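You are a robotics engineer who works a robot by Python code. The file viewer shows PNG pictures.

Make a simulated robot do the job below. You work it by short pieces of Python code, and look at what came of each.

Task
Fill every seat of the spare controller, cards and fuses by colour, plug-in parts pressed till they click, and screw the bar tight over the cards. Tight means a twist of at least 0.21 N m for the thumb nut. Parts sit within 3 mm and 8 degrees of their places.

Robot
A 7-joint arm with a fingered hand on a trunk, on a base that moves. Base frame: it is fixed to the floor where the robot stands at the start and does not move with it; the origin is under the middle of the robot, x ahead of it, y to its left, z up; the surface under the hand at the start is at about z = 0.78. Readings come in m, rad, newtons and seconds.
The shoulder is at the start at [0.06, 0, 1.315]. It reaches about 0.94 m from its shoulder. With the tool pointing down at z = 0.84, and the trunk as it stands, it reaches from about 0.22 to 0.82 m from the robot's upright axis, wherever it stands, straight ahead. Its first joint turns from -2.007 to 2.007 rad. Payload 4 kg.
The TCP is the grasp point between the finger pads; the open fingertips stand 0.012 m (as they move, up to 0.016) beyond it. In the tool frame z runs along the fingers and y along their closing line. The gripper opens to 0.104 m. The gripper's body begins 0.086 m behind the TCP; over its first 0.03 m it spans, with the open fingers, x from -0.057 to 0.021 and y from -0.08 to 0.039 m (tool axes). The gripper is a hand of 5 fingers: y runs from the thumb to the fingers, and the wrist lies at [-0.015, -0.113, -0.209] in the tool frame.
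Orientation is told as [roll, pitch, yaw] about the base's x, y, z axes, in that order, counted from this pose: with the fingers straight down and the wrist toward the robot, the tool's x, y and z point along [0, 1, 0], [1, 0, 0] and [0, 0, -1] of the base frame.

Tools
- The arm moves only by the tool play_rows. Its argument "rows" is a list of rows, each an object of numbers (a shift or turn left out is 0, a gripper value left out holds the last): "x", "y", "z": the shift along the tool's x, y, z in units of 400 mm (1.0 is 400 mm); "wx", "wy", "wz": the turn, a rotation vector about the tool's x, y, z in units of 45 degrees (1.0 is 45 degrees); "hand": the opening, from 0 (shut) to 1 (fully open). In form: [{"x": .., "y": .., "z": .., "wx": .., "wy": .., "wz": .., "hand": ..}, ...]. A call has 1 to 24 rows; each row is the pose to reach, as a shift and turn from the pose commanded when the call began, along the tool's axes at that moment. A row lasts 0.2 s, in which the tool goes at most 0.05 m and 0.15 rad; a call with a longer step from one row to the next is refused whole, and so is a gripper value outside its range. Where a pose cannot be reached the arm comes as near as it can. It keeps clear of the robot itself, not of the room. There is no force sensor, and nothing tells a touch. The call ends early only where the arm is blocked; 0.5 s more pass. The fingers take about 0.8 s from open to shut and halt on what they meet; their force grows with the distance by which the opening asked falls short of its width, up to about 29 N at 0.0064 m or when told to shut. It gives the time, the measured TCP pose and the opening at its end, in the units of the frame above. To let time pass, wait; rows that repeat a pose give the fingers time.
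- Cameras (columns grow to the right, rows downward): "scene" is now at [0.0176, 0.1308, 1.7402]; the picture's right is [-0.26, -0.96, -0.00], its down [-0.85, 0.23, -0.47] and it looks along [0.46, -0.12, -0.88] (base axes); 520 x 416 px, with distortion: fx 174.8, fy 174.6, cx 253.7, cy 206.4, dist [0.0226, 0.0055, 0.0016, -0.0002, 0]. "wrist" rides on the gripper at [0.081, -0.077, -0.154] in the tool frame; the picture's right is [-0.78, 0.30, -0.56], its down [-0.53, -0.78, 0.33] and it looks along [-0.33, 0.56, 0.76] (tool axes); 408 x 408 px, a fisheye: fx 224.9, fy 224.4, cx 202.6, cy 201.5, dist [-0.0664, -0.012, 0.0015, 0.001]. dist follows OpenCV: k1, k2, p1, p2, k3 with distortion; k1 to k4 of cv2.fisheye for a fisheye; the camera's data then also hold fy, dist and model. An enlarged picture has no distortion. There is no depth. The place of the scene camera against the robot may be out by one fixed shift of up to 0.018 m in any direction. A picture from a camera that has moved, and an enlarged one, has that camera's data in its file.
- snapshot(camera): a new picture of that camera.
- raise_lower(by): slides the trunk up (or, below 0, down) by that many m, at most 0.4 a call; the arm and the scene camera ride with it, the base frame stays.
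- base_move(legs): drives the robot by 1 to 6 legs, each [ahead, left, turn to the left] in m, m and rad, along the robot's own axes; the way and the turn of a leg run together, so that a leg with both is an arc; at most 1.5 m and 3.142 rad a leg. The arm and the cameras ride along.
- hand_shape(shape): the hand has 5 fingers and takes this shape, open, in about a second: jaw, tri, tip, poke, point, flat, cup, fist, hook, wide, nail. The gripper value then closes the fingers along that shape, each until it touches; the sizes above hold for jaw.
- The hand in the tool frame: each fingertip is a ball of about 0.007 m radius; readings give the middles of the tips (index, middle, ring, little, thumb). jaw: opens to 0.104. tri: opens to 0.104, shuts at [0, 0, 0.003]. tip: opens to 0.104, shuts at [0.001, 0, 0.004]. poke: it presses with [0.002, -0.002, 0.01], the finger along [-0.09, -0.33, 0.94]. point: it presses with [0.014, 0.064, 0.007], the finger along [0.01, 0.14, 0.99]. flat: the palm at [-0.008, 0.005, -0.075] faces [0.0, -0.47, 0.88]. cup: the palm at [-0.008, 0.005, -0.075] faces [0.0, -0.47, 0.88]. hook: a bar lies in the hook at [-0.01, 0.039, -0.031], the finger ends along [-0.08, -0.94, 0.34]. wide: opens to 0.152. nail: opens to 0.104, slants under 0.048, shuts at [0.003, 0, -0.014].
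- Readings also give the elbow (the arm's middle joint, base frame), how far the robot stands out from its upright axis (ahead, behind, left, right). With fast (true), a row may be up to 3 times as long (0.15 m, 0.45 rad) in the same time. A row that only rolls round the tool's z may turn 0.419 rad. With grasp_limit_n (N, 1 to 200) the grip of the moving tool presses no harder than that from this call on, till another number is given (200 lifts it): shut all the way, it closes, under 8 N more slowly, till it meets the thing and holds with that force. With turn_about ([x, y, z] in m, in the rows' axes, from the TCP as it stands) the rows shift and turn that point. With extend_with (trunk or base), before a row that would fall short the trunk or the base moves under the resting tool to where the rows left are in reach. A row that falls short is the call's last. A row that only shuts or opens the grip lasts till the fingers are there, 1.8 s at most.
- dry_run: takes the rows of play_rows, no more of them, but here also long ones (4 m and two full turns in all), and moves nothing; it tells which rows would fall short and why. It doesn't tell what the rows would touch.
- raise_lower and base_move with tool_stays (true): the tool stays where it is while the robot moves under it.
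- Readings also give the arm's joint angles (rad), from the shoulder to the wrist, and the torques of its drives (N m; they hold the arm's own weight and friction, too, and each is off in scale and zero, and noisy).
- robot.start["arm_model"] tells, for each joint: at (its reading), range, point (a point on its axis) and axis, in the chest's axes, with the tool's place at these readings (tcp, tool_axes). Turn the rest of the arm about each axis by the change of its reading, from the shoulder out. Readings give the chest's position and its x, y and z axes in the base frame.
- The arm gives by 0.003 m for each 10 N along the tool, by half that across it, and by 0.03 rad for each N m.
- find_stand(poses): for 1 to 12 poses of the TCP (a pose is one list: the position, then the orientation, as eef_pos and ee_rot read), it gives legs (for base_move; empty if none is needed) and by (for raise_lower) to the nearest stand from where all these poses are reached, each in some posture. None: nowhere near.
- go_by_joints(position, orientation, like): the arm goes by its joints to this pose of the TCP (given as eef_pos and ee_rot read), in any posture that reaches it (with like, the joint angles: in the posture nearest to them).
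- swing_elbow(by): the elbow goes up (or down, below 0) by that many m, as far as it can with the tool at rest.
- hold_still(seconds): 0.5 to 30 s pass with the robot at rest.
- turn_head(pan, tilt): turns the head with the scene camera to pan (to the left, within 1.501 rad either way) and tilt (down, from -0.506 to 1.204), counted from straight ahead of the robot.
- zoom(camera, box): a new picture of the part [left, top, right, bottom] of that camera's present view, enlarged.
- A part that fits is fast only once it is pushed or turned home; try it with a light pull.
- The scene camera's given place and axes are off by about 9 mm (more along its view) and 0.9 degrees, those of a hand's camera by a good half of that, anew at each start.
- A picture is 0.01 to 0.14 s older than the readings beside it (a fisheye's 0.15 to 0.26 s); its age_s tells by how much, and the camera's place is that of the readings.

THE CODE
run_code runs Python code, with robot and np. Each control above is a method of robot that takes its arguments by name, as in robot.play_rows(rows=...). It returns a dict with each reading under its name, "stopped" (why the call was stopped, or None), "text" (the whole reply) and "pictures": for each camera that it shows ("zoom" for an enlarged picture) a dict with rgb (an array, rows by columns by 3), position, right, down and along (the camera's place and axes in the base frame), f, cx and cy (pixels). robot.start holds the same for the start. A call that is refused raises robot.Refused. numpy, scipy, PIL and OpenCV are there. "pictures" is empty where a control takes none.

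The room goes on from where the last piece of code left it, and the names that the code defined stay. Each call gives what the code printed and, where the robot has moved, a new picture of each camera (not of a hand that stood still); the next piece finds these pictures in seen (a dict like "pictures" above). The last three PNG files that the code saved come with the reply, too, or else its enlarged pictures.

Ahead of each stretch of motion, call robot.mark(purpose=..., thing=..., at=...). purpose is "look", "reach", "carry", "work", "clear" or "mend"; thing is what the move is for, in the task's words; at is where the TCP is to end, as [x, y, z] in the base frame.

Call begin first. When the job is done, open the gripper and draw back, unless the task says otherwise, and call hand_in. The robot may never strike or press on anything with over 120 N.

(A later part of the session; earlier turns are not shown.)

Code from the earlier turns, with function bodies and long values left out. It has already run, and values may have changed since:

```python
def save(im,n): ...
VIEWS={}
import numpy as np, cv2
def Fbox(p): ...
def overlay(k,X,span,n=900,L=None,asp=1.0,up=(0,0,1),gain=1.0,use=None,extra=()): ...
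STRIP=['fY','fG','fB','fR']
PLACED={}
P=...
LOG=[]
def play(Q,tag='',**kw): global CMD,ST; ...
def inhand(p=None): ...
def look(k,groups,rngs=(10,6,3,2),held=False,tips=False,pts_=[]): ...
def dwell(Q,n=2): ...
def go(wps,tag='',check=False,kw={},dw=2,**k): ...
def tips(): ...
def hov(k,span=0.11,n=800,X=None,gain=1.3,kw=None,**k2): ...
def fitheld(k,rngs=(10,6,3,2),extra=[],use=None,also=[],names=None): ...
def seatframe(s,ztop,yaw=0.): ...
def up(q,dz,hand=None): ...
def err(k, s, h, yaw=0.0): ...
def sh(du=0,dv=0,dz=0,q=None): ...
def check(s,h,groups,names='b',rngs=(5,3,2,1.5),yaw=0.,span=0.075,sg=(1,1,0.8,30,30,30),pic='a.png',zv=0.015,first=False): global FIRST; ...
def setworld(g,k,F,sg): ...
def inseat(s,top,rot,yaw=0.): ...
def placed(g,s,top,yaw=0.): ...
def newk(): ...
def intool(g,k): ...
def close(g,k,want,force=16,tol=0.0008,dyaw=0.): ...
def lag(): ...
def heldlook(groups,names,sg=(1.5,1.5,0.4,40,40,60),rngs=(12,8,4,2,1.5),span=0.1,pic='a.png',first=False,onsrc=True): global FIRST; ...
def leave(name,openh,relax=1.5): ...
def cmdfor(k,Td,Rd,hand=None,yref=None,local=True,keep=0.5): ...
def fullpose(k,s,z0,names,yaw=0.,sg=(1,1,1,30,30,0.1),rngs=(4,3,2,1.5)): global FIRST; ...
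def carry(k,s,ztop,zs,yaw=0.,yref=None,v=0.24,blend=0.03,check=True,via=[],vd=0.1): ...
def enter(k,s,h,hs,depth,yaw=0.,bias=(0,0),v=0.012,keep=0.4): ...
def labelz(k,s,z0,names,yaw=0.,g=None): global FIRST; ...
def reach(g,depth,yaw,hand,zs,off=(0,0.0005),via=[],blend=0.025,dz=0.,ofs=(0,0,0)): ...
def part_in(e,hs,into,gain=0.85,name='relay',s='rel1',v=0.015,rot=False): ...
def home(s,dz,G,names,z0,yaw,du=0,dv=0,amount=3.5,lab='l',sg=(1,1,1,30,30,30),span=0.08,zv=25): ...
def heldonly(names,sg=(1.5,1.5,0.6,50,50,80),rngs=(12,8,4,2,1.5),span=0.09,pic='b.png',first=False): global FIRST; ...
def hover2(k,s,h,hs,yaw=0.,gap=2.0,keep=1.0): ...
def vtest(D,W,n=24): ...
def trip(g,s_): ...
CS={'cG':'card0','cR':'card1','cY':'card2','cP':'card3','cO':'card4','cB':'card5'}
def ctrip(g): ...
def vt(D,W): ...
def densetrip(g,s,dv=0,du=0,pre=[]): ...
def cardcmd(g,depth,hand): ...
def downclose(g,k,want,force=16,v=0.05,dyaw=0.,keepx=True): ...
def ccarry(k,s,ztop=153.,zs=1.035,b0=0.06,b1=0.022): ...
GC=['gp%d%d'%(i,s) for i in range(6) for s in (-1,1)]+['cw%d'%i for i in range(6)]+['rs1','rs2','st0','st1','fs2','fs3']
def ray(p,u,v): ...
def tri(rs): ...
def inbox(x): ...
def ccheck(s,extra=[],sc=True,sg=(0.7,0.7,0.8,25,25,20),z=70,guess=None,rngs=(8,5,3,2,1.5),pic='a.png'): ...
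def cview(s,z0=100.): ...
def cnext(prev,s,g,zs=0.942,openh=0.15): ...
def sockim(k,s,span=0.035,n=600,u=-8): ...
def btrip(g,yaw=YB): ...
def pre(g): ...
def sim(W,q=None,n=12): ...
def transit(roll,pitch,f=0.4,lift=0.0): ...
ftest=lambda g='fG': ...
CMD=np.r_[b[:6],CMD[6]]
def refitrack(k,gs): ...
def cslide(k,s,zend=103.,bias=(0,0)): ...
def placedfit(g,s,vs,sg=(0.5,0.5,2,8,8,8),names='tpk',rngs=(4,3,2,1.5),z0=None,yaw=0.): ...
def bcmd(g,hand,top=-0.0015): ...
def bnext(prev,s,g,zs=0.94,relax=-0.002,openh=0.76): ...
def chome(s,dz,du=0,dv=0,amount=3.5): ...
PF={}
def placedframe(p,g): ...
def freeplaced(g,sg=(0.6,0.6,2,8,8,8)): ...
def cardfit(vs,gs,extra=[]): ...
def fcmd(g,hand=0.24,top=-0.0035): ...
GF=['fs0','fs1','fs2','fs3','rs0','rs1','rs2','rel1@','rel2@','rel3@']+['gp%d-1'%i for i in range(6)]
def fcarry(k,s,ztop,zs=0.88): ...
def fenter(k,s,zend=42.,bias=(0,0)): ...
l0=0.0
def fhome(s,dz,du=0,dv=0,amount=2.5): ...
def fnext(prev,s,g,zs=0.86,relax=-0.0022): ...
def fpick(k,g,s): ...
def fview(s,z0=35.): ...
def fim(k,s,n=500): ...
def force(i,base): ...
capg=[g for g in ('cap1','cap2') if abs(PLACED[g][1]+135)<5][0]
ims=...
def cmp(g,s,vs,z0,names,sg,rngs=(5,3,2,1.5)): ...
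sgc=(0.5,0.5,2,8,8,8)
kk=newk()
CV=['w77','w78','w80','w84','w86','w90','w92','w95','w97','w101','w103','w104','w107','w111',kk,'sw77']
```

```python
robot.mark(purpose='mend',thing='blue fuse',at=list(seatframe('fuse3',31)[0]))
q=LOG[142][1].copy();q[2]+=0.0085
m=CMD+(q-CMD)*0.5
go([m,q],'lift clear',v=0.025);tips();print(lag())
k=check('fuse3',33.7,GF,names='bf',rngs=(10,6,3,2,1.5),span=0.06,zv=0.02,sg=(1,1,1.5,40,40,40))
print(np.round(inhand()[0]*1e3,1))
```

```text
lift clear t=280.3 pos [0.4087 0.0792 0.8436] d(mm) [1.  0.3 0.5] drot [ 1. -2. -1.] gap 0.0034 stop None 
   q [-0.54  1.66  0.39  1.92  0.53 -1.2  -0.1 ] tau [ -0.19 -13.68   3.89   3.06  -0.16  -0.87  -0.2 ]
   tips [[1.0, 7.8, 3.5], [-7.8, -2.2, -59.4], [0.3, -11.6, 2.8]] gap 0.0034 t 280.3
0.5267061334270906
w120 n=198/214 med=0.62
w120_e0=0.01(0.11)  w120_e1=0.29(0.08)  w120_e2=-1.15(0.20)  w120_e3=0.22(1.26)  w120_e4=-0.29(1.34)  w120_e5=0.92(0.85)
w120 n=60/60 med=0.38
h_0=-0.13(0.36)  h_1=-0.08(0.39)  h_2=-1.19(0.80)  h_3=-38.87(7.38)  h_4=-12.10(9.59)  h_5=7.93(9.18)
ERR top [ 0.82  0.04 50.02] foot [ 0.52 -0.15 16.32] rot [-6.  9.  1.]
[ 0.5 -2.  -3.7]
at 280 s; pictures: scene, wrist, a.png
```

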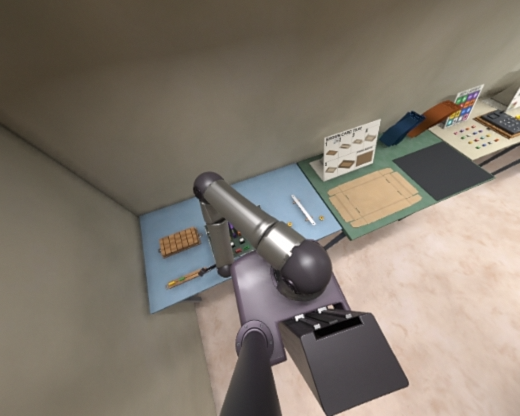

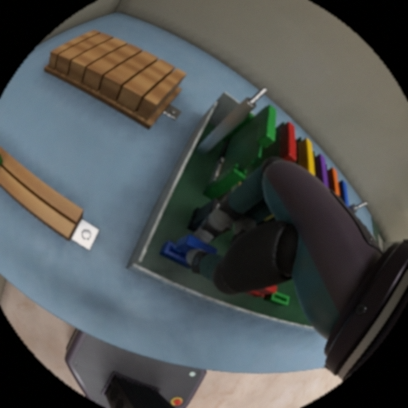

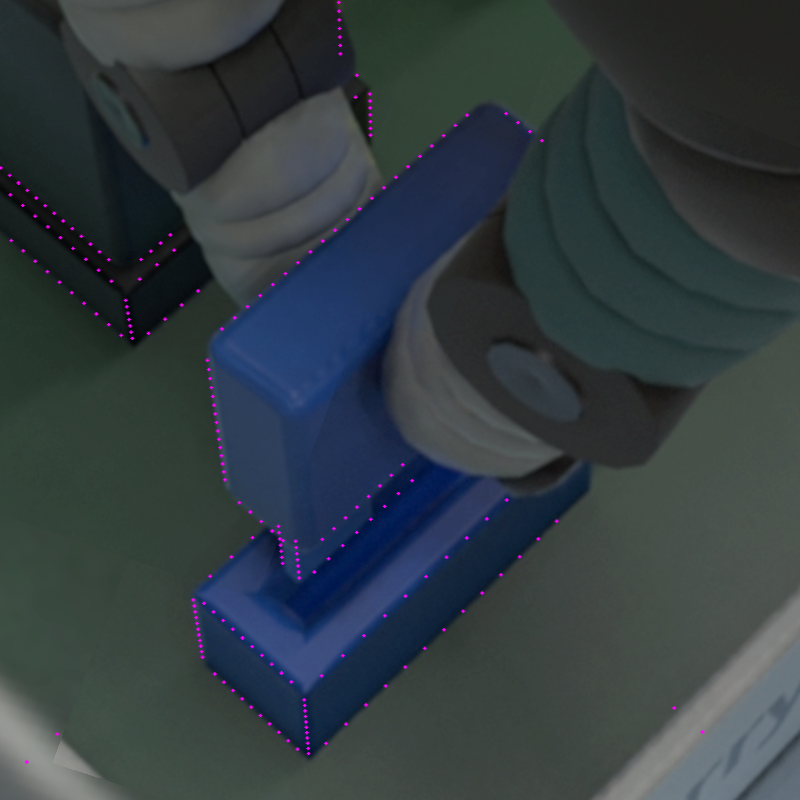

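```python
def fpress(s,z,du,dv):
    dz=(CMD[2]-z)*1e3
    go([sh(-0.3,0,-dz*0.25),sh(du,dv,-dz*0.7),sh(du,dv,-dz)],'press',v=0.02,dw=3,blend=0.001);print('lag',round(lag()-l0,1));tips()
robot.mark(purpose='work',thing='blue fuse',at=list(seatframe('fuse3',31)[0]))
fpress('fuse3',0.8115,-0.9,-0.7);k1=fview('fuse3');print(np.round(force(len(LOG)-1,[141]),1))
d=0.8290-CMD[2]
play(dwell([sh(0.1,-0.1,d*1e3/3),sh(0.3,-0.2,d*2e3/3),sh(0.4,-0.3,d*1e3)],2),'pull');print('lag',lag(),np.round(force(len(LOG)-1,[141]),1));tips()
k=fview('fuse3')
cmp('fB','fuse3',[k1,k],35.,'b',(0.6,0.6,3,20,20,20)) if 'fB' in PLACED else (placed('fB','fuse3',35.),cmp('fB','fuse3',[k1,k],35.,'b',(0.6,0.6,3,20,20,20)),PLACED.pop('fB'))
save(np.hstack([fim(j,'fuse3',700) for j in (k1,k)]),'a.png')
```

```text
press t=282.8 pos [0.4095 0.0796 0.8197] d(mm) [2.6 1.5 8.2] drot [ 7. -5. -1.] gap 0.0044 stop None 
   q [-0.55  1.73  0.37  1.85  0.51 -1.2  -0.09] tau [-0.05 -6.69  0.64  1.31  0.24  1.73 -0.45]
lag 8.2
   tips [[1.5, 6.3, 3.6], [-7.8, -2.2, -59.4], [0.3, -11.6, 2.8]] gap 0.0044 t 282.8
w121 n=172/178 med=0.47
w121_e0=0.02(0.12)  w121_e1=0.37(0.08)  w121_e2=0.14(0.20)  w121_e3=0.38(1.24)  w121_e4=-0.19(1.35)  w121_e5=0.95(0.89)
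w121 n=42/42 med=0.21
h_0=0.56(0.31)  h_1=-0.21(0.32)  h_2=0.07(0.68)  h_3=13.89(11.20)  h_4=-5.31(12.65)  h_5=-0.26(9.75)
ERR top [-0.    0.64 35.  ] foot [-0.47  0.47  1.31] rot [-5. 14.  1.]
w121 n=42/42 med=1.85
w121 z if centred 34.25
inhand [  1.5  -2.8 -11.1] true-cmd [2.1 1.7 8.5]
[  0.3   0.8 -22.7]
pull t=284.2 pos [0.4095 0.0783 0.8282] d(mm) [ 2.1  0.5 -0.8] drot [ 2. -1. -0.] gap 0.0035 stop None 
   q [-0.55  1.7   0.38  1.88  0.51 -1.2  -0.09] tau [ -0.09 -14.05   4.11   3.5   -0.11  -0.83  -0.27]
lag -0.7999999999999119 [-2.2 -1.4  5.5]
   tips [[1.5, 6.3, 3.6], [-7.8, -2.2, -59.4], [-0.9, -11.7, 3.4]] gap 0.0035 t 284.2
w122 n=182/193 med=0.47
w122_e0=-0.11(0.11)  w122_e1=0.21(0.08)  w122_e2=-1.16(0.20)  w122_e3=0.11(1.21)  w122_e4=-0.01(1.34)  w122_e5=0.12(0.88)
w122 n=42/44 med=1.00
h_0=-0.08(0.40)  h_1=-0.52(0.45)  h_2=-4.48(0.96)  h_3=78.42(15.38)  h_4=26.93(19.26)  h_5=1.14(13.35)
ERR top [ 0.09 -0.56 39.71] foot [-2.53  0.38  6.12] rot [28. 78.  3.]
w122 n=24/44 med=1.47
w122 z if centred 35.29
inhand [ 1.6 -2.8 -8.6] true-cmd [ 1.9  0.5 -1.7]
fB ['w121'] u -0.02 v 0.60 z 35.03(0.63) rot -1 12 3  z at tab 35.28
fB ['w122'] u -0.29 v -0.52 z 35.16(1.29) rot 11 -13 2  z at tab 34.89
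    hand moved [[0.0, -1.5, 7.2]]
at 284 s; pictures: scene, wrist, a.png
```

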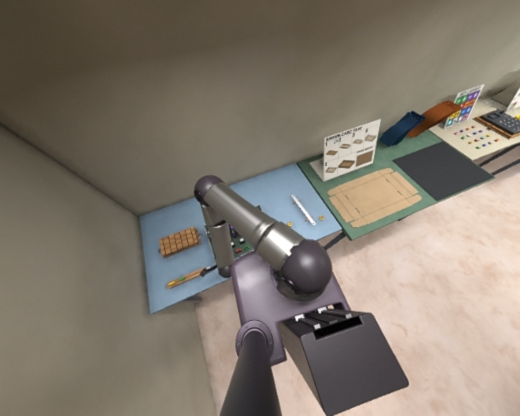

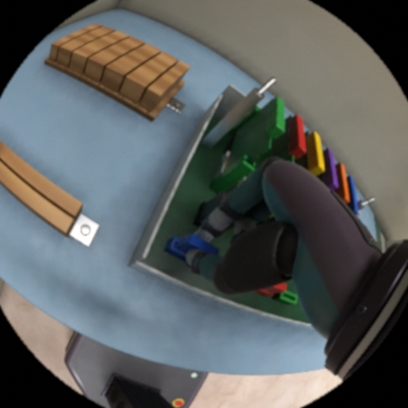

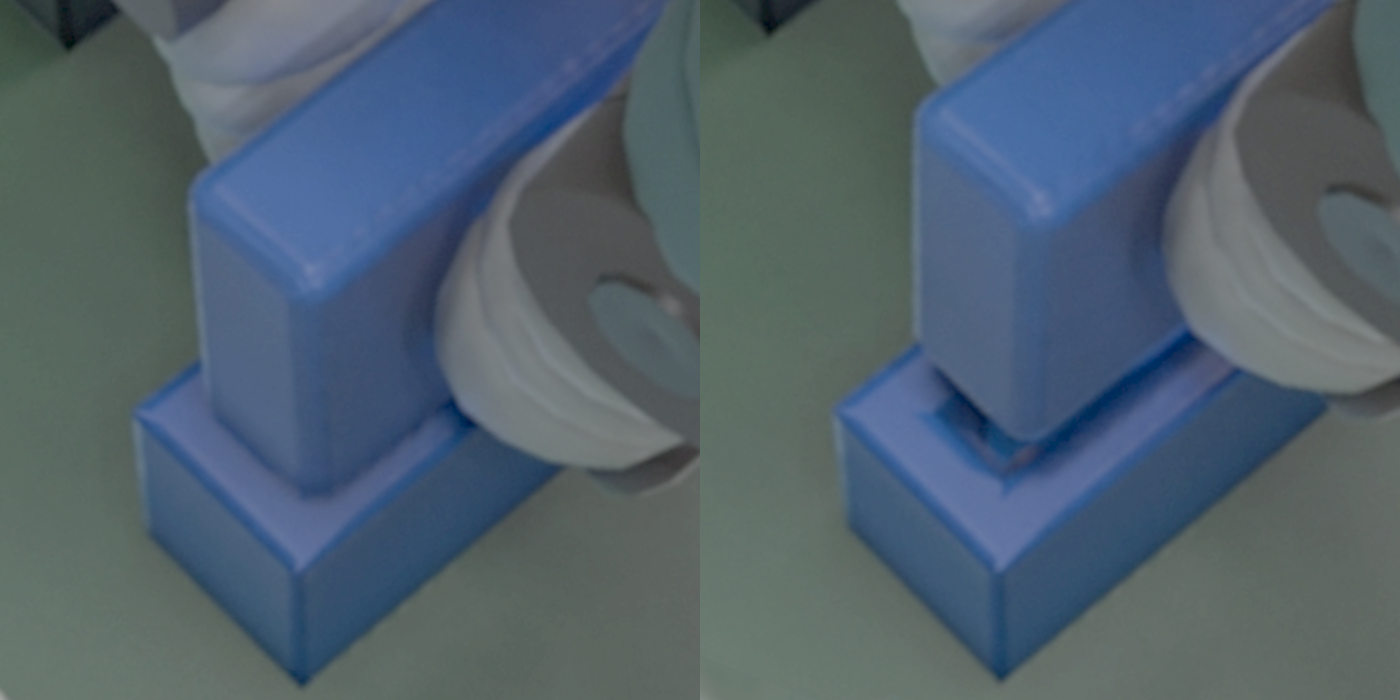

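```python
setworld('fB',k,inseat('fuse3',[0,0,40.],[0,0,0]),(0.7,0.7,2.5,30,30,30));fitheld(k,rngs=(8,4,2,1.5),names='b');err(k,'fuse3',33.7);print(np.round(inhand()[0]*1e3,1))
save(hov(k,0.055,750,X=seatframe('fuse3',24)[0],gain=2.0),'a.png')
```

```text
w122 n=42/43 med=0.27
h_0=-0.58(0.30)  h_1=-0.32(0.31)  h_2=-0.25(0.67)  h_3=-2.32(9.92)  h_4=22.17(13.82)  h_5=8.78(9.60)
ERR top [-0.34 -0.84 40.24] foot [-0.27 -0.1   6.55] rot [22. -2. -9.]
[ 1.4 -3.2 -9.1]
at 284 s; pictures: a.png
```

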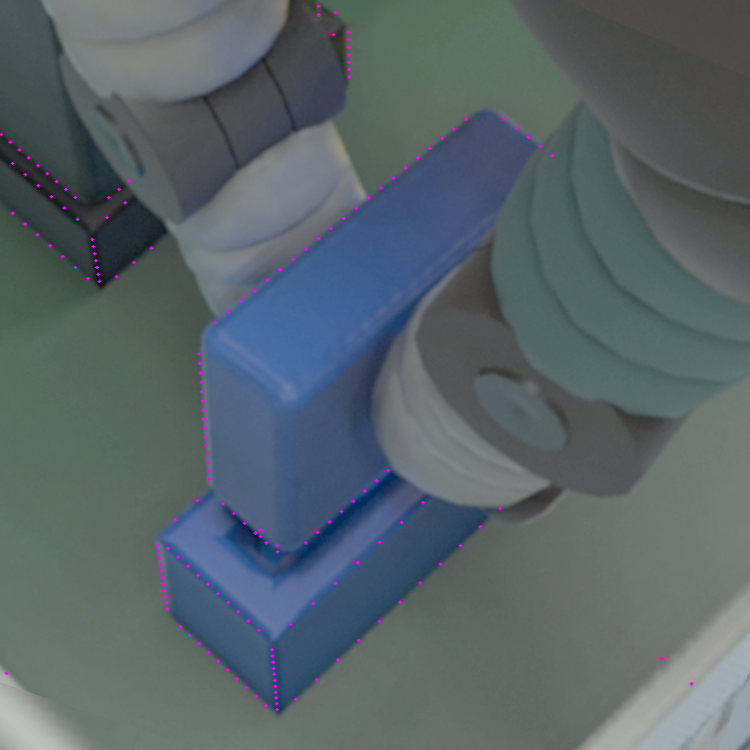

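```python
robot.mark(purpose='mend',thing='blue fuse',at=list(seatframe('fuse3',33)[0]))
q0_=up(CMD,-0.001,0.13);q1=sh(-1.7,2.0,6.4,q=q0_)
play([up(q0_,0,0.06),q0_,(q0_+q1)/2,q1,q1,q1,up(q1,0,0.),up(q1,0,0.),up(q1,0,0.)],'regrip',grasp_limit_n=27);tips()
k=newk();look(k,GF,held=True,rngs=(8,5,3,2))
setworld('fB',k,inseat('fuse3',[0,0,40.],[0,0,0]),(0.7,0.7,2.5,30,30,30));fitheld(k,rngs=(8,4,2,1.5),names='b');err(k,'fuse3',33.7);print(np.round(inhand()[0]*1e3,1),(VIEWS[k]['T'][0]-CMD[:3])*1e3)
save(hov(k,0.055,750,X=seatframe('fuse3',24)[0],gain=2.0),'a.png')
```

```text
regrip t=287.3 pos [0.4066 0.0798 0.8332] d(mm) [ 1.2  0.2 -1.2] drot [-0. -2. -0.] gap 0.003 stop None 
   q [-0.55  1.69  0.38  1.89  0.52 -1.2  -0.1 ] tau [ -0.02 -13.66   4.18   3.17  -0.33  -0.65  -0.19]
   tips [[1.4, 7.6, 3.8], [-9.1, -2.7, -55.1], [-0.3, -9.3, 2.1]] gap 0.003 t 287.3
w123 n=181/191 med=0.58
w123_e0=0.31(0.12)  w123_e1=0.08(0.09)  w123_e2=-0.44(0.20)  w123_e3=0.33(1.25)  w123_e4=-0.41(1.35)  w123_e5=-0.30(0.93)
w123 n=41/42 med=0.54
h_0=0.05(0.39)  h_1=-0.39(0.45)  h_2=-1.78(0.92)  h_3=41.13(13.01)  h_4=33.06(15.20)  h_5=-7.26(10.89)
ERR top [-0.1  -0.28 41.78] foot [-1.46  0.85  8.13] rot [34. 40.  9.]
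[-0.4 -0.9 -5.1] [ 1.5924  0.5635 -1.4698]
at 287 s; pictures: scene, wrist, a.png
```

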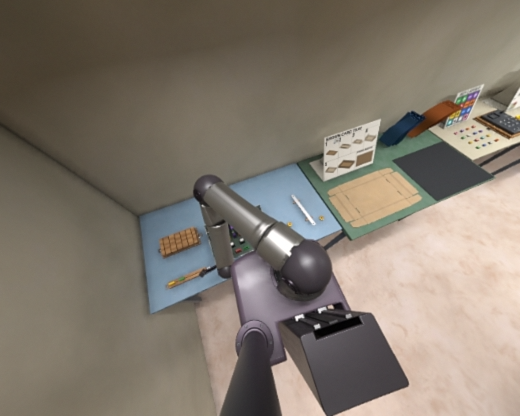

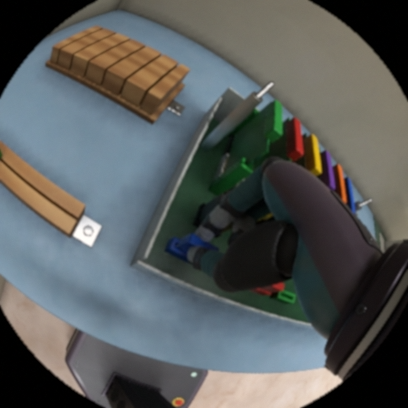

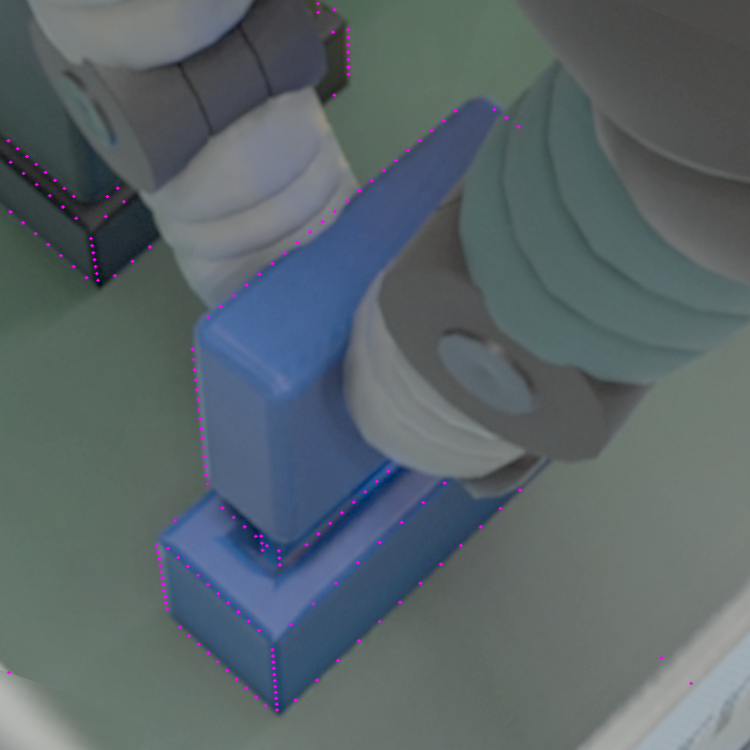

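```python
go([sh(0,0,10.5)],'lift clear',v=0.025);tips();print(lag())
k=check('fuse3',33.7,GF,names='bf',rngs=(10,6,3,2,1.5),span=0.06,zv=0.02,sg=(1,1,1.5,40,40,40))
print(np.round(inhand()[0]*1e3,1),(VIEWS[k]['T'][0]-CMD[:3])*1e3)
```

```text
lift clear t=288.4 pos [0.4054 0.0806 0.8451] d(mm) [-0.   1.   0.2] drot [-1.  0. -0.] gap 0.003 stop None 
   q [-0.55  1.66  0.39  1.92  0.53 -1.21 -0.1 ] tau [  0.41 -14.05   3.22   2.92  -0.18  -0.69  -0.23]
   tips [[1.4, 7.6, 3.8], [-9.3, -1.8, -57.8], [-0.3, -9.3, 2.1]] gap 0.003 t 288.4
0.200000000000089
w124 n=197/213 med=0.57
w124_e0=-0.18(0.11)  w124_e1=0.18(0.08)  w124_e2=-1.16(0.20)  w124_e3=0.05(1.24)  w124_e4=-0.35(1.34)  w124_e5=0.78(0.83)
w124 n=61/62 med=0.30
h_0=-0.38(0.39)  h_1=0.18(0.43)  h_2=-0.06(0.90)  h_3=-34.62(8.46)  h_4=-27.69(9.85)  h_5=6.10(8.88)
ERR top [-1.37  0.49 52.97] foot [-1.65  0.72 19.27] rot [7. 8. 2.]
[-0.5 -1.  -5.1] [ 0.333   1.3313 -0.8072]
at 288 s; pictures: scene, wrist, a.png
```

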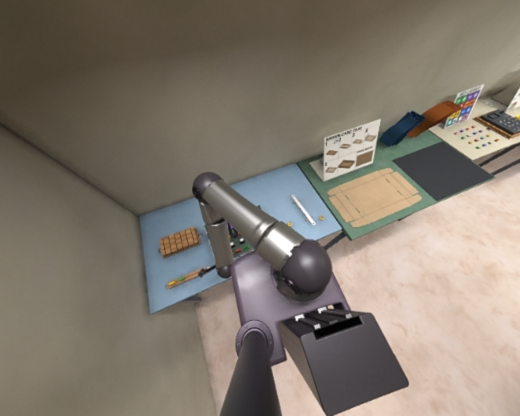

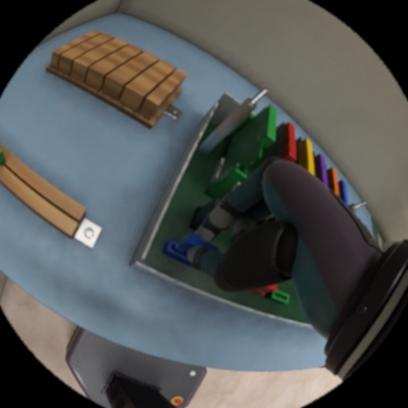

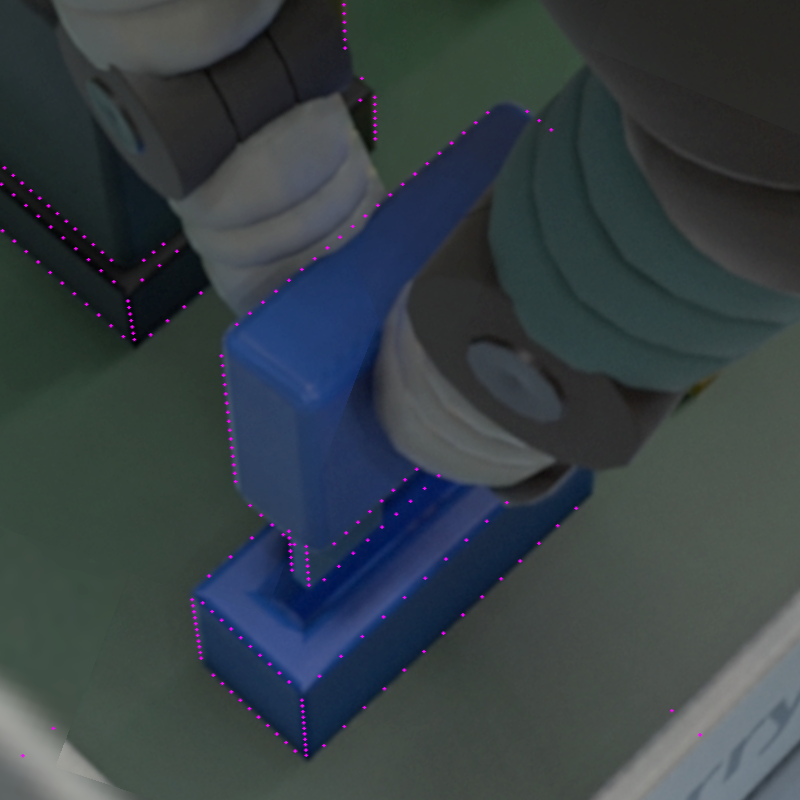

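```python
robot.mark(purpose='work',thing='blue fuse',at=list(seatframe('fuse3',31)[0]))
dz=(CMD[2]-0.811)*1e3
go([sh(0.3,0,-4),sh(0.3,0,-13),sh(-0.5,-0.8,-dz+8),sh(-0.5,-0.8,-dz)],'press',v=0.02,dw=3,blend=0.001);print('lag',lag(),np.round(force(len(LOG)-1,[141]),1));tips()
k1=fview('fuse3');save(fim(k1,'fuse3',700),'a.png')
```

```text
press t=290.9 pos [0.4075 0.0805 0.8227] d(mm) [ 2.5  1.7 11.7] drot [  8. -11.  -0.] gap 0.0045 stop None 
   q [-0.55  1.72  0.38  1.86  0.51 -1.21 -0.1 ] tau [ 0.15 -4.04 -1.67  1.22  0.74  2.84 -0.59]
lag 11.699999999999932 [  0.8  -0.1 -33.1]
   tips [[1.2, 6.6, 2.9], [-9.3, -1.8, -57.8], [-0.3, -9.3, 2.1]] gap 0.0045 t 290.9
w125 n=169/178 med=0.58
w125_e0=-0.41(0.14)  w125_e1=0.39(0.08)  w125_e2=0.06(0.21)  w125_e3=0.41(1.25)  w125_e4=-0.12(1.36)  w125_e5=0.14(0.89)
w125 n=39/41 med=0.18
h_0=0.31(0.35)  h_1=-0.21(0.38)  h_2=-0.15(0.80)  h_3=12.98(12.68)  h_4=0.05(13.26)  h_5=-5.54(9.97)
ERR top [-0.05  0.29 35.18] foot [-0.48  0.3   1.49] rot [ 0. 13.  6.]
w125 n=39/41 med=0.91
w125 z if centred 34.84
inhand [-0.2 -1.3 -8.3] true-cmd [ 2.4  2.  12.2]
at 291 s; pictures: scene, wrist, a.png
```

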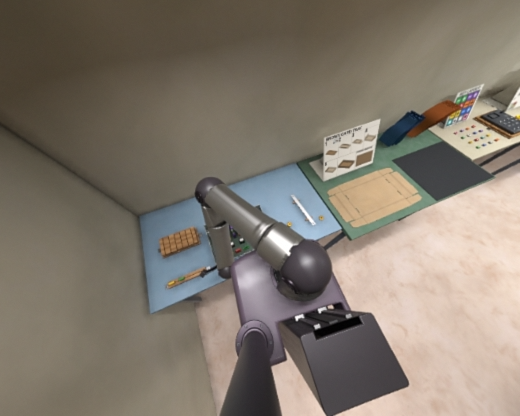

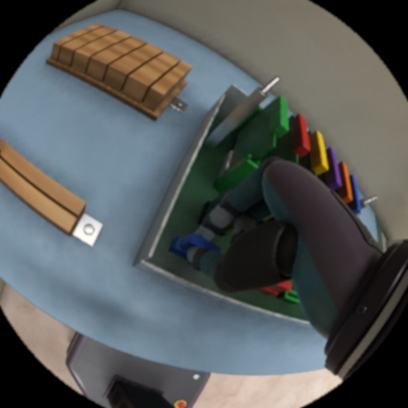

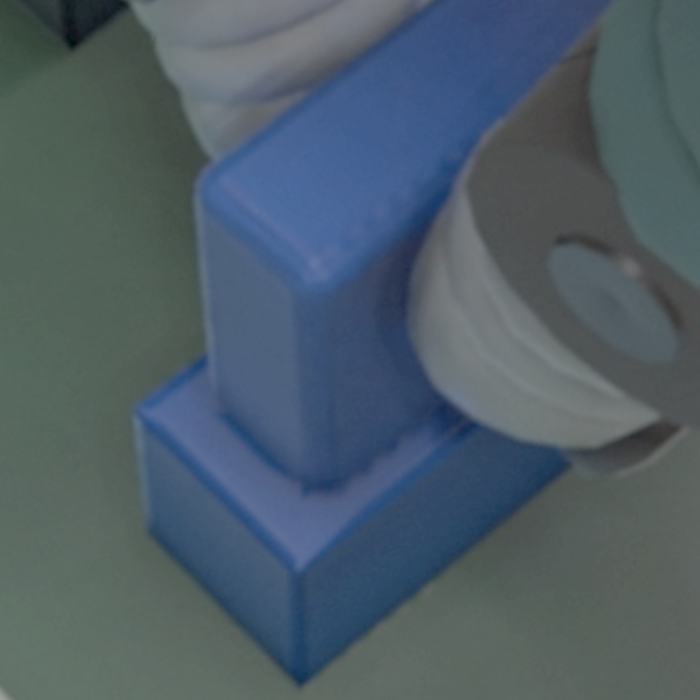

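```python
def pullto(z,du=0,dv=0,n=3,base=None):
    d=(z-CMD[2])*1e3
    play(dwell([sh(du*i/n,dv*i/n,d*i/n) for i in range(1,n+1)],2),'pull');print('lag',round(lag(),1),np.round(force(len(LOG)-1,base),1) if base else '');tips()
def cmpheld(g,s,vs,z0,names,sg):
    had=g in PLACED
    if not had: placed(g,s,z0)
    cmp(g,s,vs,z0,names,sg)
    if not had: PLACED.pop(g)
pullto(0.8282,0.5,0,base=[141]);k2=fview('fuse3')
cmpheld('fB','fuse3',[k1,k2],35.,'b',(0.6,0.6,3,20,20,20))
save(np.hstack([fim(j,'fuse3',700) for j in (k1,k2)]),'a.png')
```

```text
pull t=292.0 pos [0.4066 0.0796 0.827 ] d(mm) [ 1.1  0.8 -1.2] drot [-0. -3.  1.] gap 0.0043 stop None 
   q [-0.55  1.71  0.38  1.88  0.52 -1.21 -0.1 ] tau [ -0.2  -13.88   4.03   4.51  -0.03  -0.98  -0.25]
lag -1.2 [-3.4 -2.5  8.9]
   tips [[1.2, 6.6, 2.9], [-9.3, -1.8, -57.8], [1.1, -10.2, 3.1]] gap 0.0043 t 292.0
w126 n=175/184 med=0.56
w126_e0=0.53(0.13)  w126_e1=0.69(0.08)  w126_e2=-0.81(0.20)  w126_e3=0.67(1.23)  w126_e4=-0.05(1.36)  w126_e5=0.66(0.88)
w126 n=38/40 med=0.11
h_0=0.14(0.39)  h_1=-0.23(0.44)  h_2=-0.14(0.94)  h_3=16.40(11.64)  h_4=13.85(13.35)  h_5=-9.38(9.65)
ERR top [-0.09  0.   35.15] foot [-0.61  0.48  1.46] rot [14. 16. 10.]
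w126 n=30/35 med=0.75
w126 z if centred 34.00
inhand [-0.3 -1.4 -5.5] true-cmd [ 2.   1.6 -2.3]
fB ['w125'] u -0.11 v 0.31 z 35.27(0.73) rot 1 11 7  z at tab 35.50
fB ['w126'] u -0.24 v 0.13 z 35.42(0.84) rot 9 12 8  z at tab 35.68
    hand moved [[-0.0, -0.4, 2.7]]
at 292 s; pictures: scene, wrist, a.png
```

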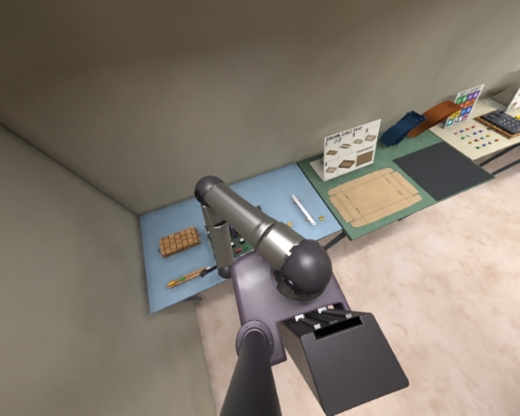

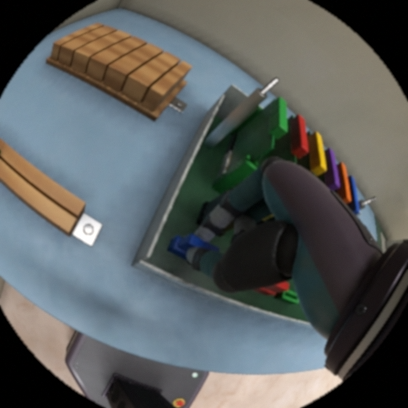

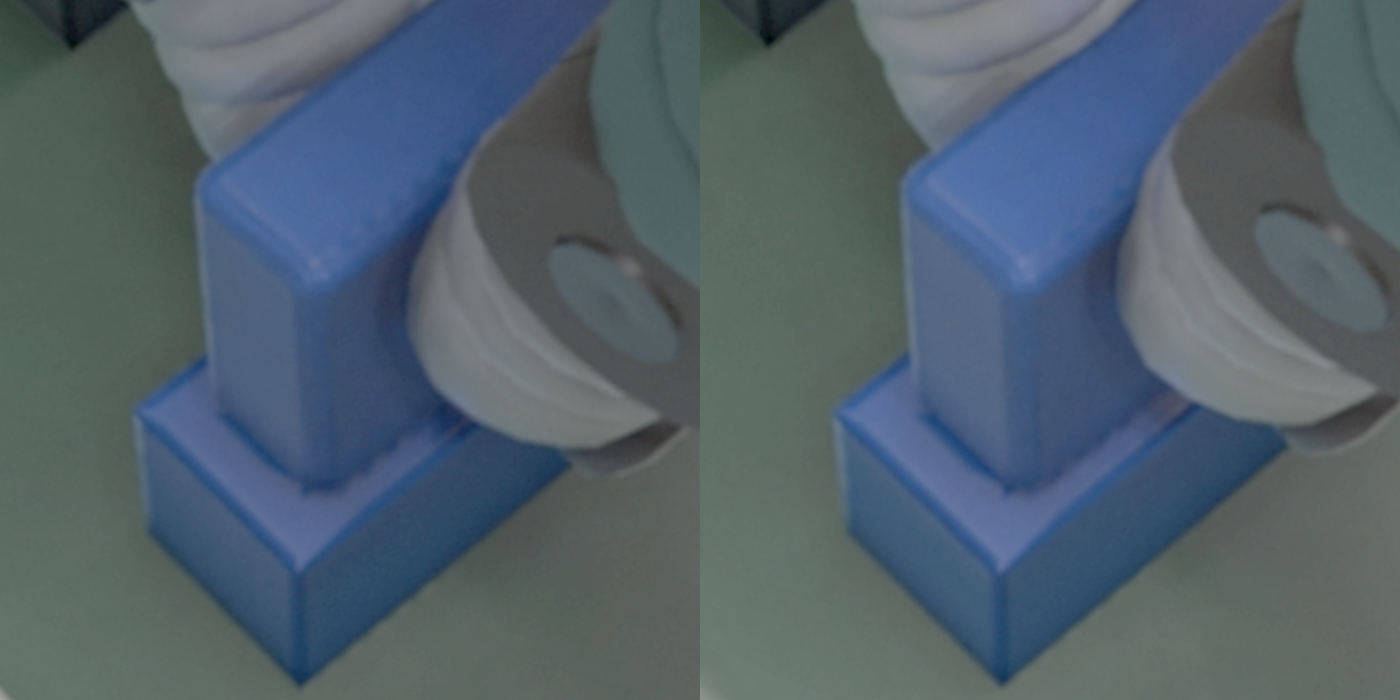

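```python
pullto(0.8314,0.0,0,n=3,base=[141]);k3=fview('fuse3')
cmpheld('fB','fuse3',[k2,k3],35.,'b',(0.6,0.6,3,20,20,20))
save(np.hstack([fim(j,'fuse3',700) for j in (k2,k3)]),'a.png')
```

```text
pull t=293.1 pos [0.4053 0.079  0.8299] d(mm) [-0.2  0.2 -1.5] drot [ 0. -4.  1.] gap 0.0042 stop None 
   q [-0.55  1.7   0.38  1.88  0.52 -1.21 -0.1 ] tau [ -0.18 -14.72   5.09   4.92  -0.32  -0.99  -0.2 ]
lag -1.5 [-4.4 -1.6 11.3]
   tips [[1.2, 6.6, 2.9], [-9.3, -1.8, -57.8], [1.1, -10.2, 3.1]] gap 0.0042 t 293.1
w127 n=177/191 med=0.58
w127_e0=1.38(0.13)  w127_e1=0.33(0.09)  w127_e2=-1.05(0.21)  w127_e3=0.30(1.24)  w127_e4=0.11(1.34)  w127_e5=0.44(0.91)
w127 n=36/38 med=0.52
h_0=-0.37(0.40)  h_1=-0.61(0.47)  h_2=-2.31(0.97)  h_3=41.36(11.77)  h_4=36.91(18.26)  h_5=-0.95(11.88)
ERR top [-0.36 -0.73 37.31] foot [-1.73  0.54  3.66] rot [38. 41.  3.]
w127 n=28/36 med=1.97
w127 z if centred 36.34
inhand [-0.3 -1.2 -4.8] true-cmd [ 1.6  0.8 -2.6]
fB ['w126'] u -0.24 v 0.13 z 35.42(0.84) rot 9 12 8  z at tab 35.68
fB ['w127'] u -0.61 v -0.34 z 37.69(0.92) rot 17 30 -0  z at tab 38.32
    hand moved [[-0.5, -0.7, 2.9]]
at 293 s; pictures: scene, wrist, a.png
```

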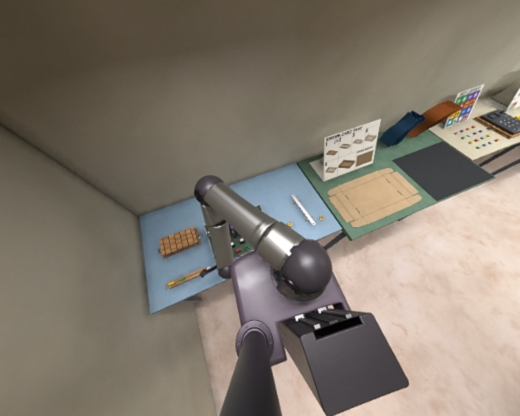

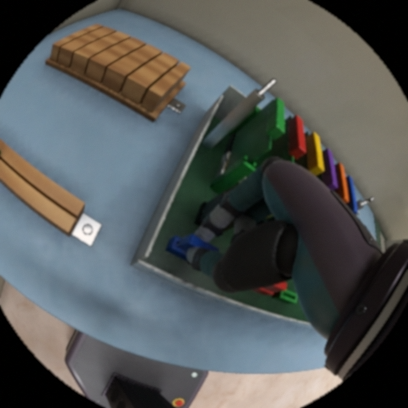

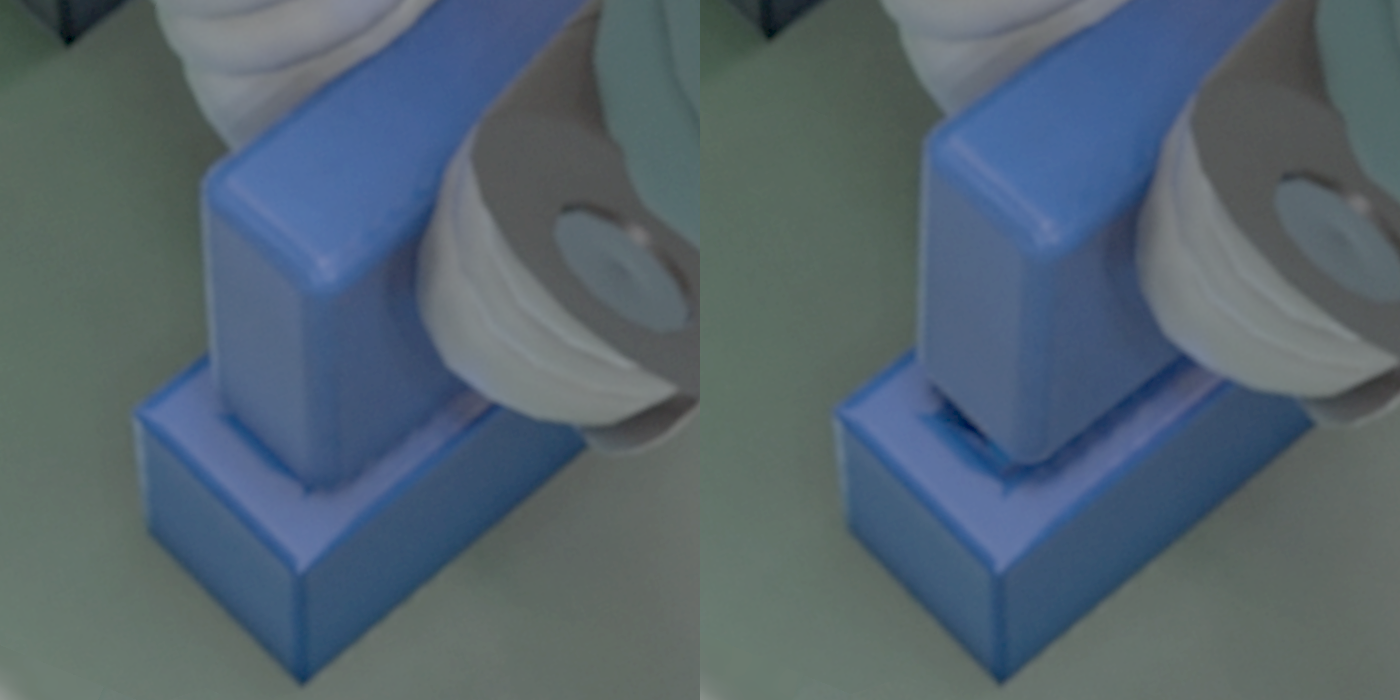

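```python
robot.mark(purpose='mend',thing='blue fuse',at=list(seatframe('fuse3',29)[0]))
base=VIEWS['w124']['cmd'].copy();top_=sh(0.3,0,0,q=base);top_[2]=0.8435
go([top_],'lift clear',v=0.025,dw=0)
robot.mark(purpose='work',thing='blue fuse',at=list(seatframe('fuse3',29)[0]))
dz=(CMD[2]-0.8115)*1e3
go([sh(0,0,-12),sh(-0.8,-0.8,-dz+8),sh(-0.8,-0.8,-dz)],'press',v=0.02,dw=3,blend=0.001);print('lag',lag(),np.round(force(len(LOG)-1,[141]),1));tips()
k1=fview('fuse3')
zp=VIEWS[k1]['T'][0][2]
pullto(zp+0.0028+0.0008,0.5,0.3,base=[141]);k2=fview('fuse3')
cmpheld('fB','fuse3',[k1,k2],35.,'b',(0.6,0.6,3,20,20,20))
save(np.hstack([fim(j,'fuse3',700) for j in (k1,k2)]),'a.png')
```

```text
lift clear t=294.1 pos [0.4049 0.0804 0.844 ] d(mm) [-0.8  0.7  0.5] drot [ 1. -1.  1.] gap 0.0042 stop None 
   q [-0.54  1.67  0.4   1.92  0.53 -1.21 -0.11] tau [  0.42 -14.09   3.65   3.03  -0.17  -0.7   -0.24]
press t=296.6 pos [0.4075 0.0814 0.8226] d(mm) [ 2.5  2.6 11.1] drot [  9. -10.  -2.] gap 0.0048 stop None 
   q [-0.55  1.72  0.38  1.86  0.51 -1.21 -0.09] tau [ 0.   -4.05 -1.    2.16  0.69  2.83 -0.58]
lag 11.099999999999998 [ -0.8  -0.6 -30. ]
   tips [[1.2, 6.6, 2.9], [-9.3, -1.8, -57.8], [1.0, -8.6, 2.1]] gap 0.0048 t 296.6
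w128 n=170/180 med=0.58
w128_e0=0.18(0.14)  w128_e1=-0.17(0.09)  w128_e2=0.43(0.21)  w128_e3=0.39(1.23)  w128_e4=-0.24(1.37)  w128_e5=0.73(0.92)
w128 n=39/40 med=0.10
h_0=0.15(0.36)  h_1=-0.40(0.40)  h_2=0.16(0.86)  h_3=1.56(11.58)  h_4=4.42(12.85)  h_5=-7.86(9.22)
ERR top [-0.37  0.11 34.84] foot [-0.41  0.26  1.14] rot [4. 1. 8.]
w128 n=39/40 med=0.94
w128 z if centred 33.96
inhand [-0.3 -1.4 -7.9] true-cmd [ 2.2  2.  11.7]
pull t=297.7 pos [0.4076 0.0805 0.8261] d(mm) [ 2.1  1.4 -0.7] drot [ 1. -1. -2.] gap 0.0042 stop None 
   q [-0.55  1.71  0.38  1.87  0.52 -1.2  -0.1 ] tau [ -0.27 -13.14   3.88   3.19  -0.31  -0.75  -0.18]
lag -0.7 [-1.8 -0.4  3.7]
   tips [[1.2, 6.6, 2.9], [-9.3, -1.8, -57.8], [0.1, -9.8, 3.5]] gap 0.0042 t 297.7
w129 n=171/182 med=0.51
w129_e0=0.04(0.13)  w129_e1=0.23(0.08)  w129_e2=-0.71(0.21)  w129_e3=0.42(1.23)  w129_e4=-0.13(1.37)  w129_e5=0.64(0.89)
w129 n=39/41 med=0.11
h_0=0.16(0.38)  h_1=-0.25(0.42)  h_2=-0.00(0.90)  h_3=12.33(11.78)  h_4=9.59(13.31)  h_5=-8.23(9.63)
ERR top [-0.13  0.06 35.02] foot [-0.52  0.39  1.32] rot [10. 12.  9.]
w129 n=27/28 med=0.56
w129 z if centred 33.61
inhand [-0.5 -1.5 -5.7] true-cmd [ 2.   1.6 -1.3]
fB ['w128'] u -0.30 v 0.07 z 34.70(0.81) rot 3 2 7  z at tab 34.75
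fB ['w129'] u -0.22 v 0.14 z 35.18(0.82) rot 7 10 7  z at tab 35.39
    hand moved [[0.3, -0.1, 2.3]]
at 298 s; pictures: scene, wrist, a.png
```

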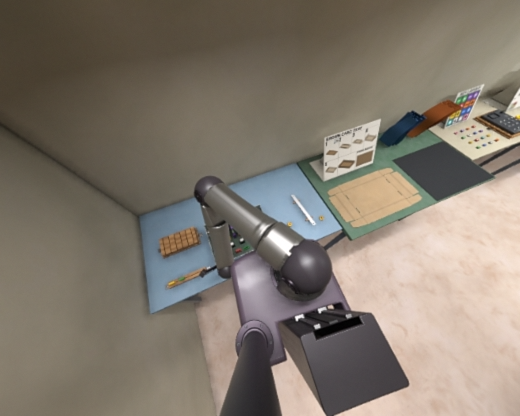

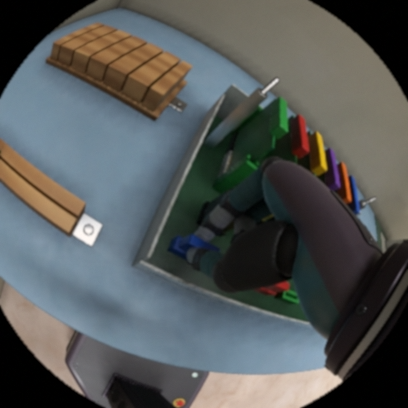

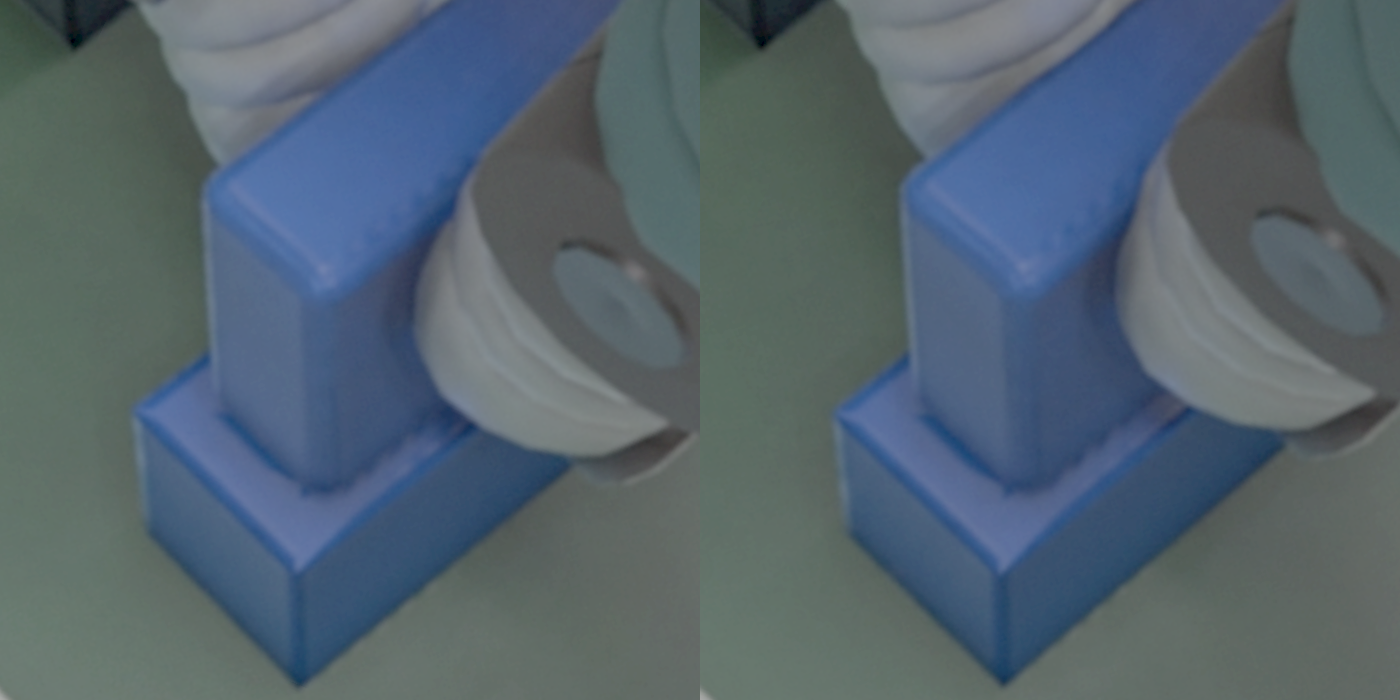

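```python
def fpick(k,g,s):
    c=intool(g,k)*1e3
    if abs(c[0])>4 or abs(c[1]+0.5)>3.5 or abs(c[2]+3)>3: raise RuntimeError('off')
    close(g,k,(0.5,-0.4,-3.0),force=27,tol=0.001)
    k=heldlook(['strip']+STRIP,'b',sg=(1,1,0.5,30,30,40),span=0.08,pic='b.png')
    c_=inhand()[0]*1e3
    if abs(c_[0])>3.5 or not -6.5<c_[2]<-1: raise RuntimeError('grip')
    fcarry(k,s,54.,zs=0.878)
    return check(s,33.7,GF,names='bf',rngs=(10,6,3,2,1.5),span=0.07,zv=0.025,sg=(1,1,0.5,30,30,30))
k=fnext('fB','fuse3','fY',relax=-0.0006)
OFFC=np.array([-0.0007,-0.0003,0.])
k=fpick(k,'fY','fuse2')
```

```text
open t=299.1 pos [0.4055 0.0794 0.827 ] d(mm) [0.  0.3 0.8] drot [ 0.  1. -1.] gap 0.0137 stop None 
   q [-0.55  1.71  0.38  1.88  0.52 -1.2  -0.1 ] tau [  0.04 -13.47   3.34   2.43  -0.23  -0.76  -0.21]
to fY t=301.7 pos [0.35   0.3506 0.8191] d(mm) [-0.5  0.3 -1.4] drot [-1.  1.  2.] gap 0.0264 stop None 
   q [-1.05  1.82  0.73  1.06  1.13 -1.12 -0.73] tau [  0.3  -17.71   4.92  -2.64  -0.59  -0.55  -0.17]
   tips [[0.4, 19.0, 4.2], [-7.6, -3.3, -46.1], [0.1, -19.7, 2.8]] gap 0.0264 t 301.7
w130 n=95/96 med=0.72
w130_e0=0.49(0.20)  w130_e1=-0.69(0.14)  w130_e2=-0.46(0.38)  w130_e3=-0.32(1.45)  w130_e4=0.12(1.46)  w130_e5=0.21(1.41)
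w130 part top in tool [-0.2 -0.5 -4.3] yaw err 0.003 true-cmd [ 0.5 -0.1 -1.9]
shift [ 0.   0.  -1.3]
grip t=303.9 pos [0.3505 0.3508 0.8201] d(mm) [ 0.   0.5 -1.6] drot [-1.  3.  2.] gap 0.0063 stop None 
   q [-1.05  1.82  0.73  1.06  1.13 -1.12 -0.73] tau [  0.04 -18.07   5.18  -2.59  -0.52  -0.59  -0.21]
   tips [[1.1, 8.3, 3.0], [-7.9, -3.0, -53.5], [-0.4, -8.0, 1.9]] gap 0.0063 t 303.9
w131 n=36/37 med=0.72
w131_e0=0.73(0.29)  w131_e1=-0.03(0.19)  w131_e2=0.24(0.66)  w131_e3=-0.31(1.48)  w131_e4=-0.08(1.49)  w131_e5=-0.18(1.46)
w131 n=36/36 med=0.22
h_0=0.30(0.21)  h_1=1.51(0.23)  h_2=-0.27(0.44)  h_3=33.59(9.43)  h_4=-19.47(12.95)  h_5=-16.62(9.41)
w131 inhand [-0.4  0.9 -2.8]
carry t=306.8 pos [0.4102 0.031  0.8482] d(mm) [-0.4 -1.1  0.7] drot [-1.  1. -2.] gap 0.0063 stop None 
   q [-0.55  1.66  0.3   2.    0.5  -1.27 -0.02] tau [ -0.18 -13.14   2.76   2.97  -0.04  -0.76  -0.24]
   tips [[1.1, 8.3, 3.0], [-8.4, -2.0, -59.6], [-0.4, -8.0, 1.9]] gap 0.0063 t 306.8
w132 n=553/574 med=0.51
w132_e0=1.10(0.09)  w132_e1=0.63(0.07)  w132_e2=0.86(0.17)  w132_e3=0.12(1.06)  w132_e4=-0.69(1.20)  w132_e5=0.95(0.65)
w132 n=56/60 med=0.35
h_0=-0.04(0.22)  h_1=0.15(0.24)  h_2=-0.20(0.45)  h_3=11.41(5.55)  h_4=-6.29(9.68)  h_5=-22.01(8.73)
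ERR top [ 0.19 -0.36 55.63] foot [-0.3  -0.7  21.93] rot [-10.  15.  21.]
at 307 s; pictures: scene, wrist, b.png, a.png
```

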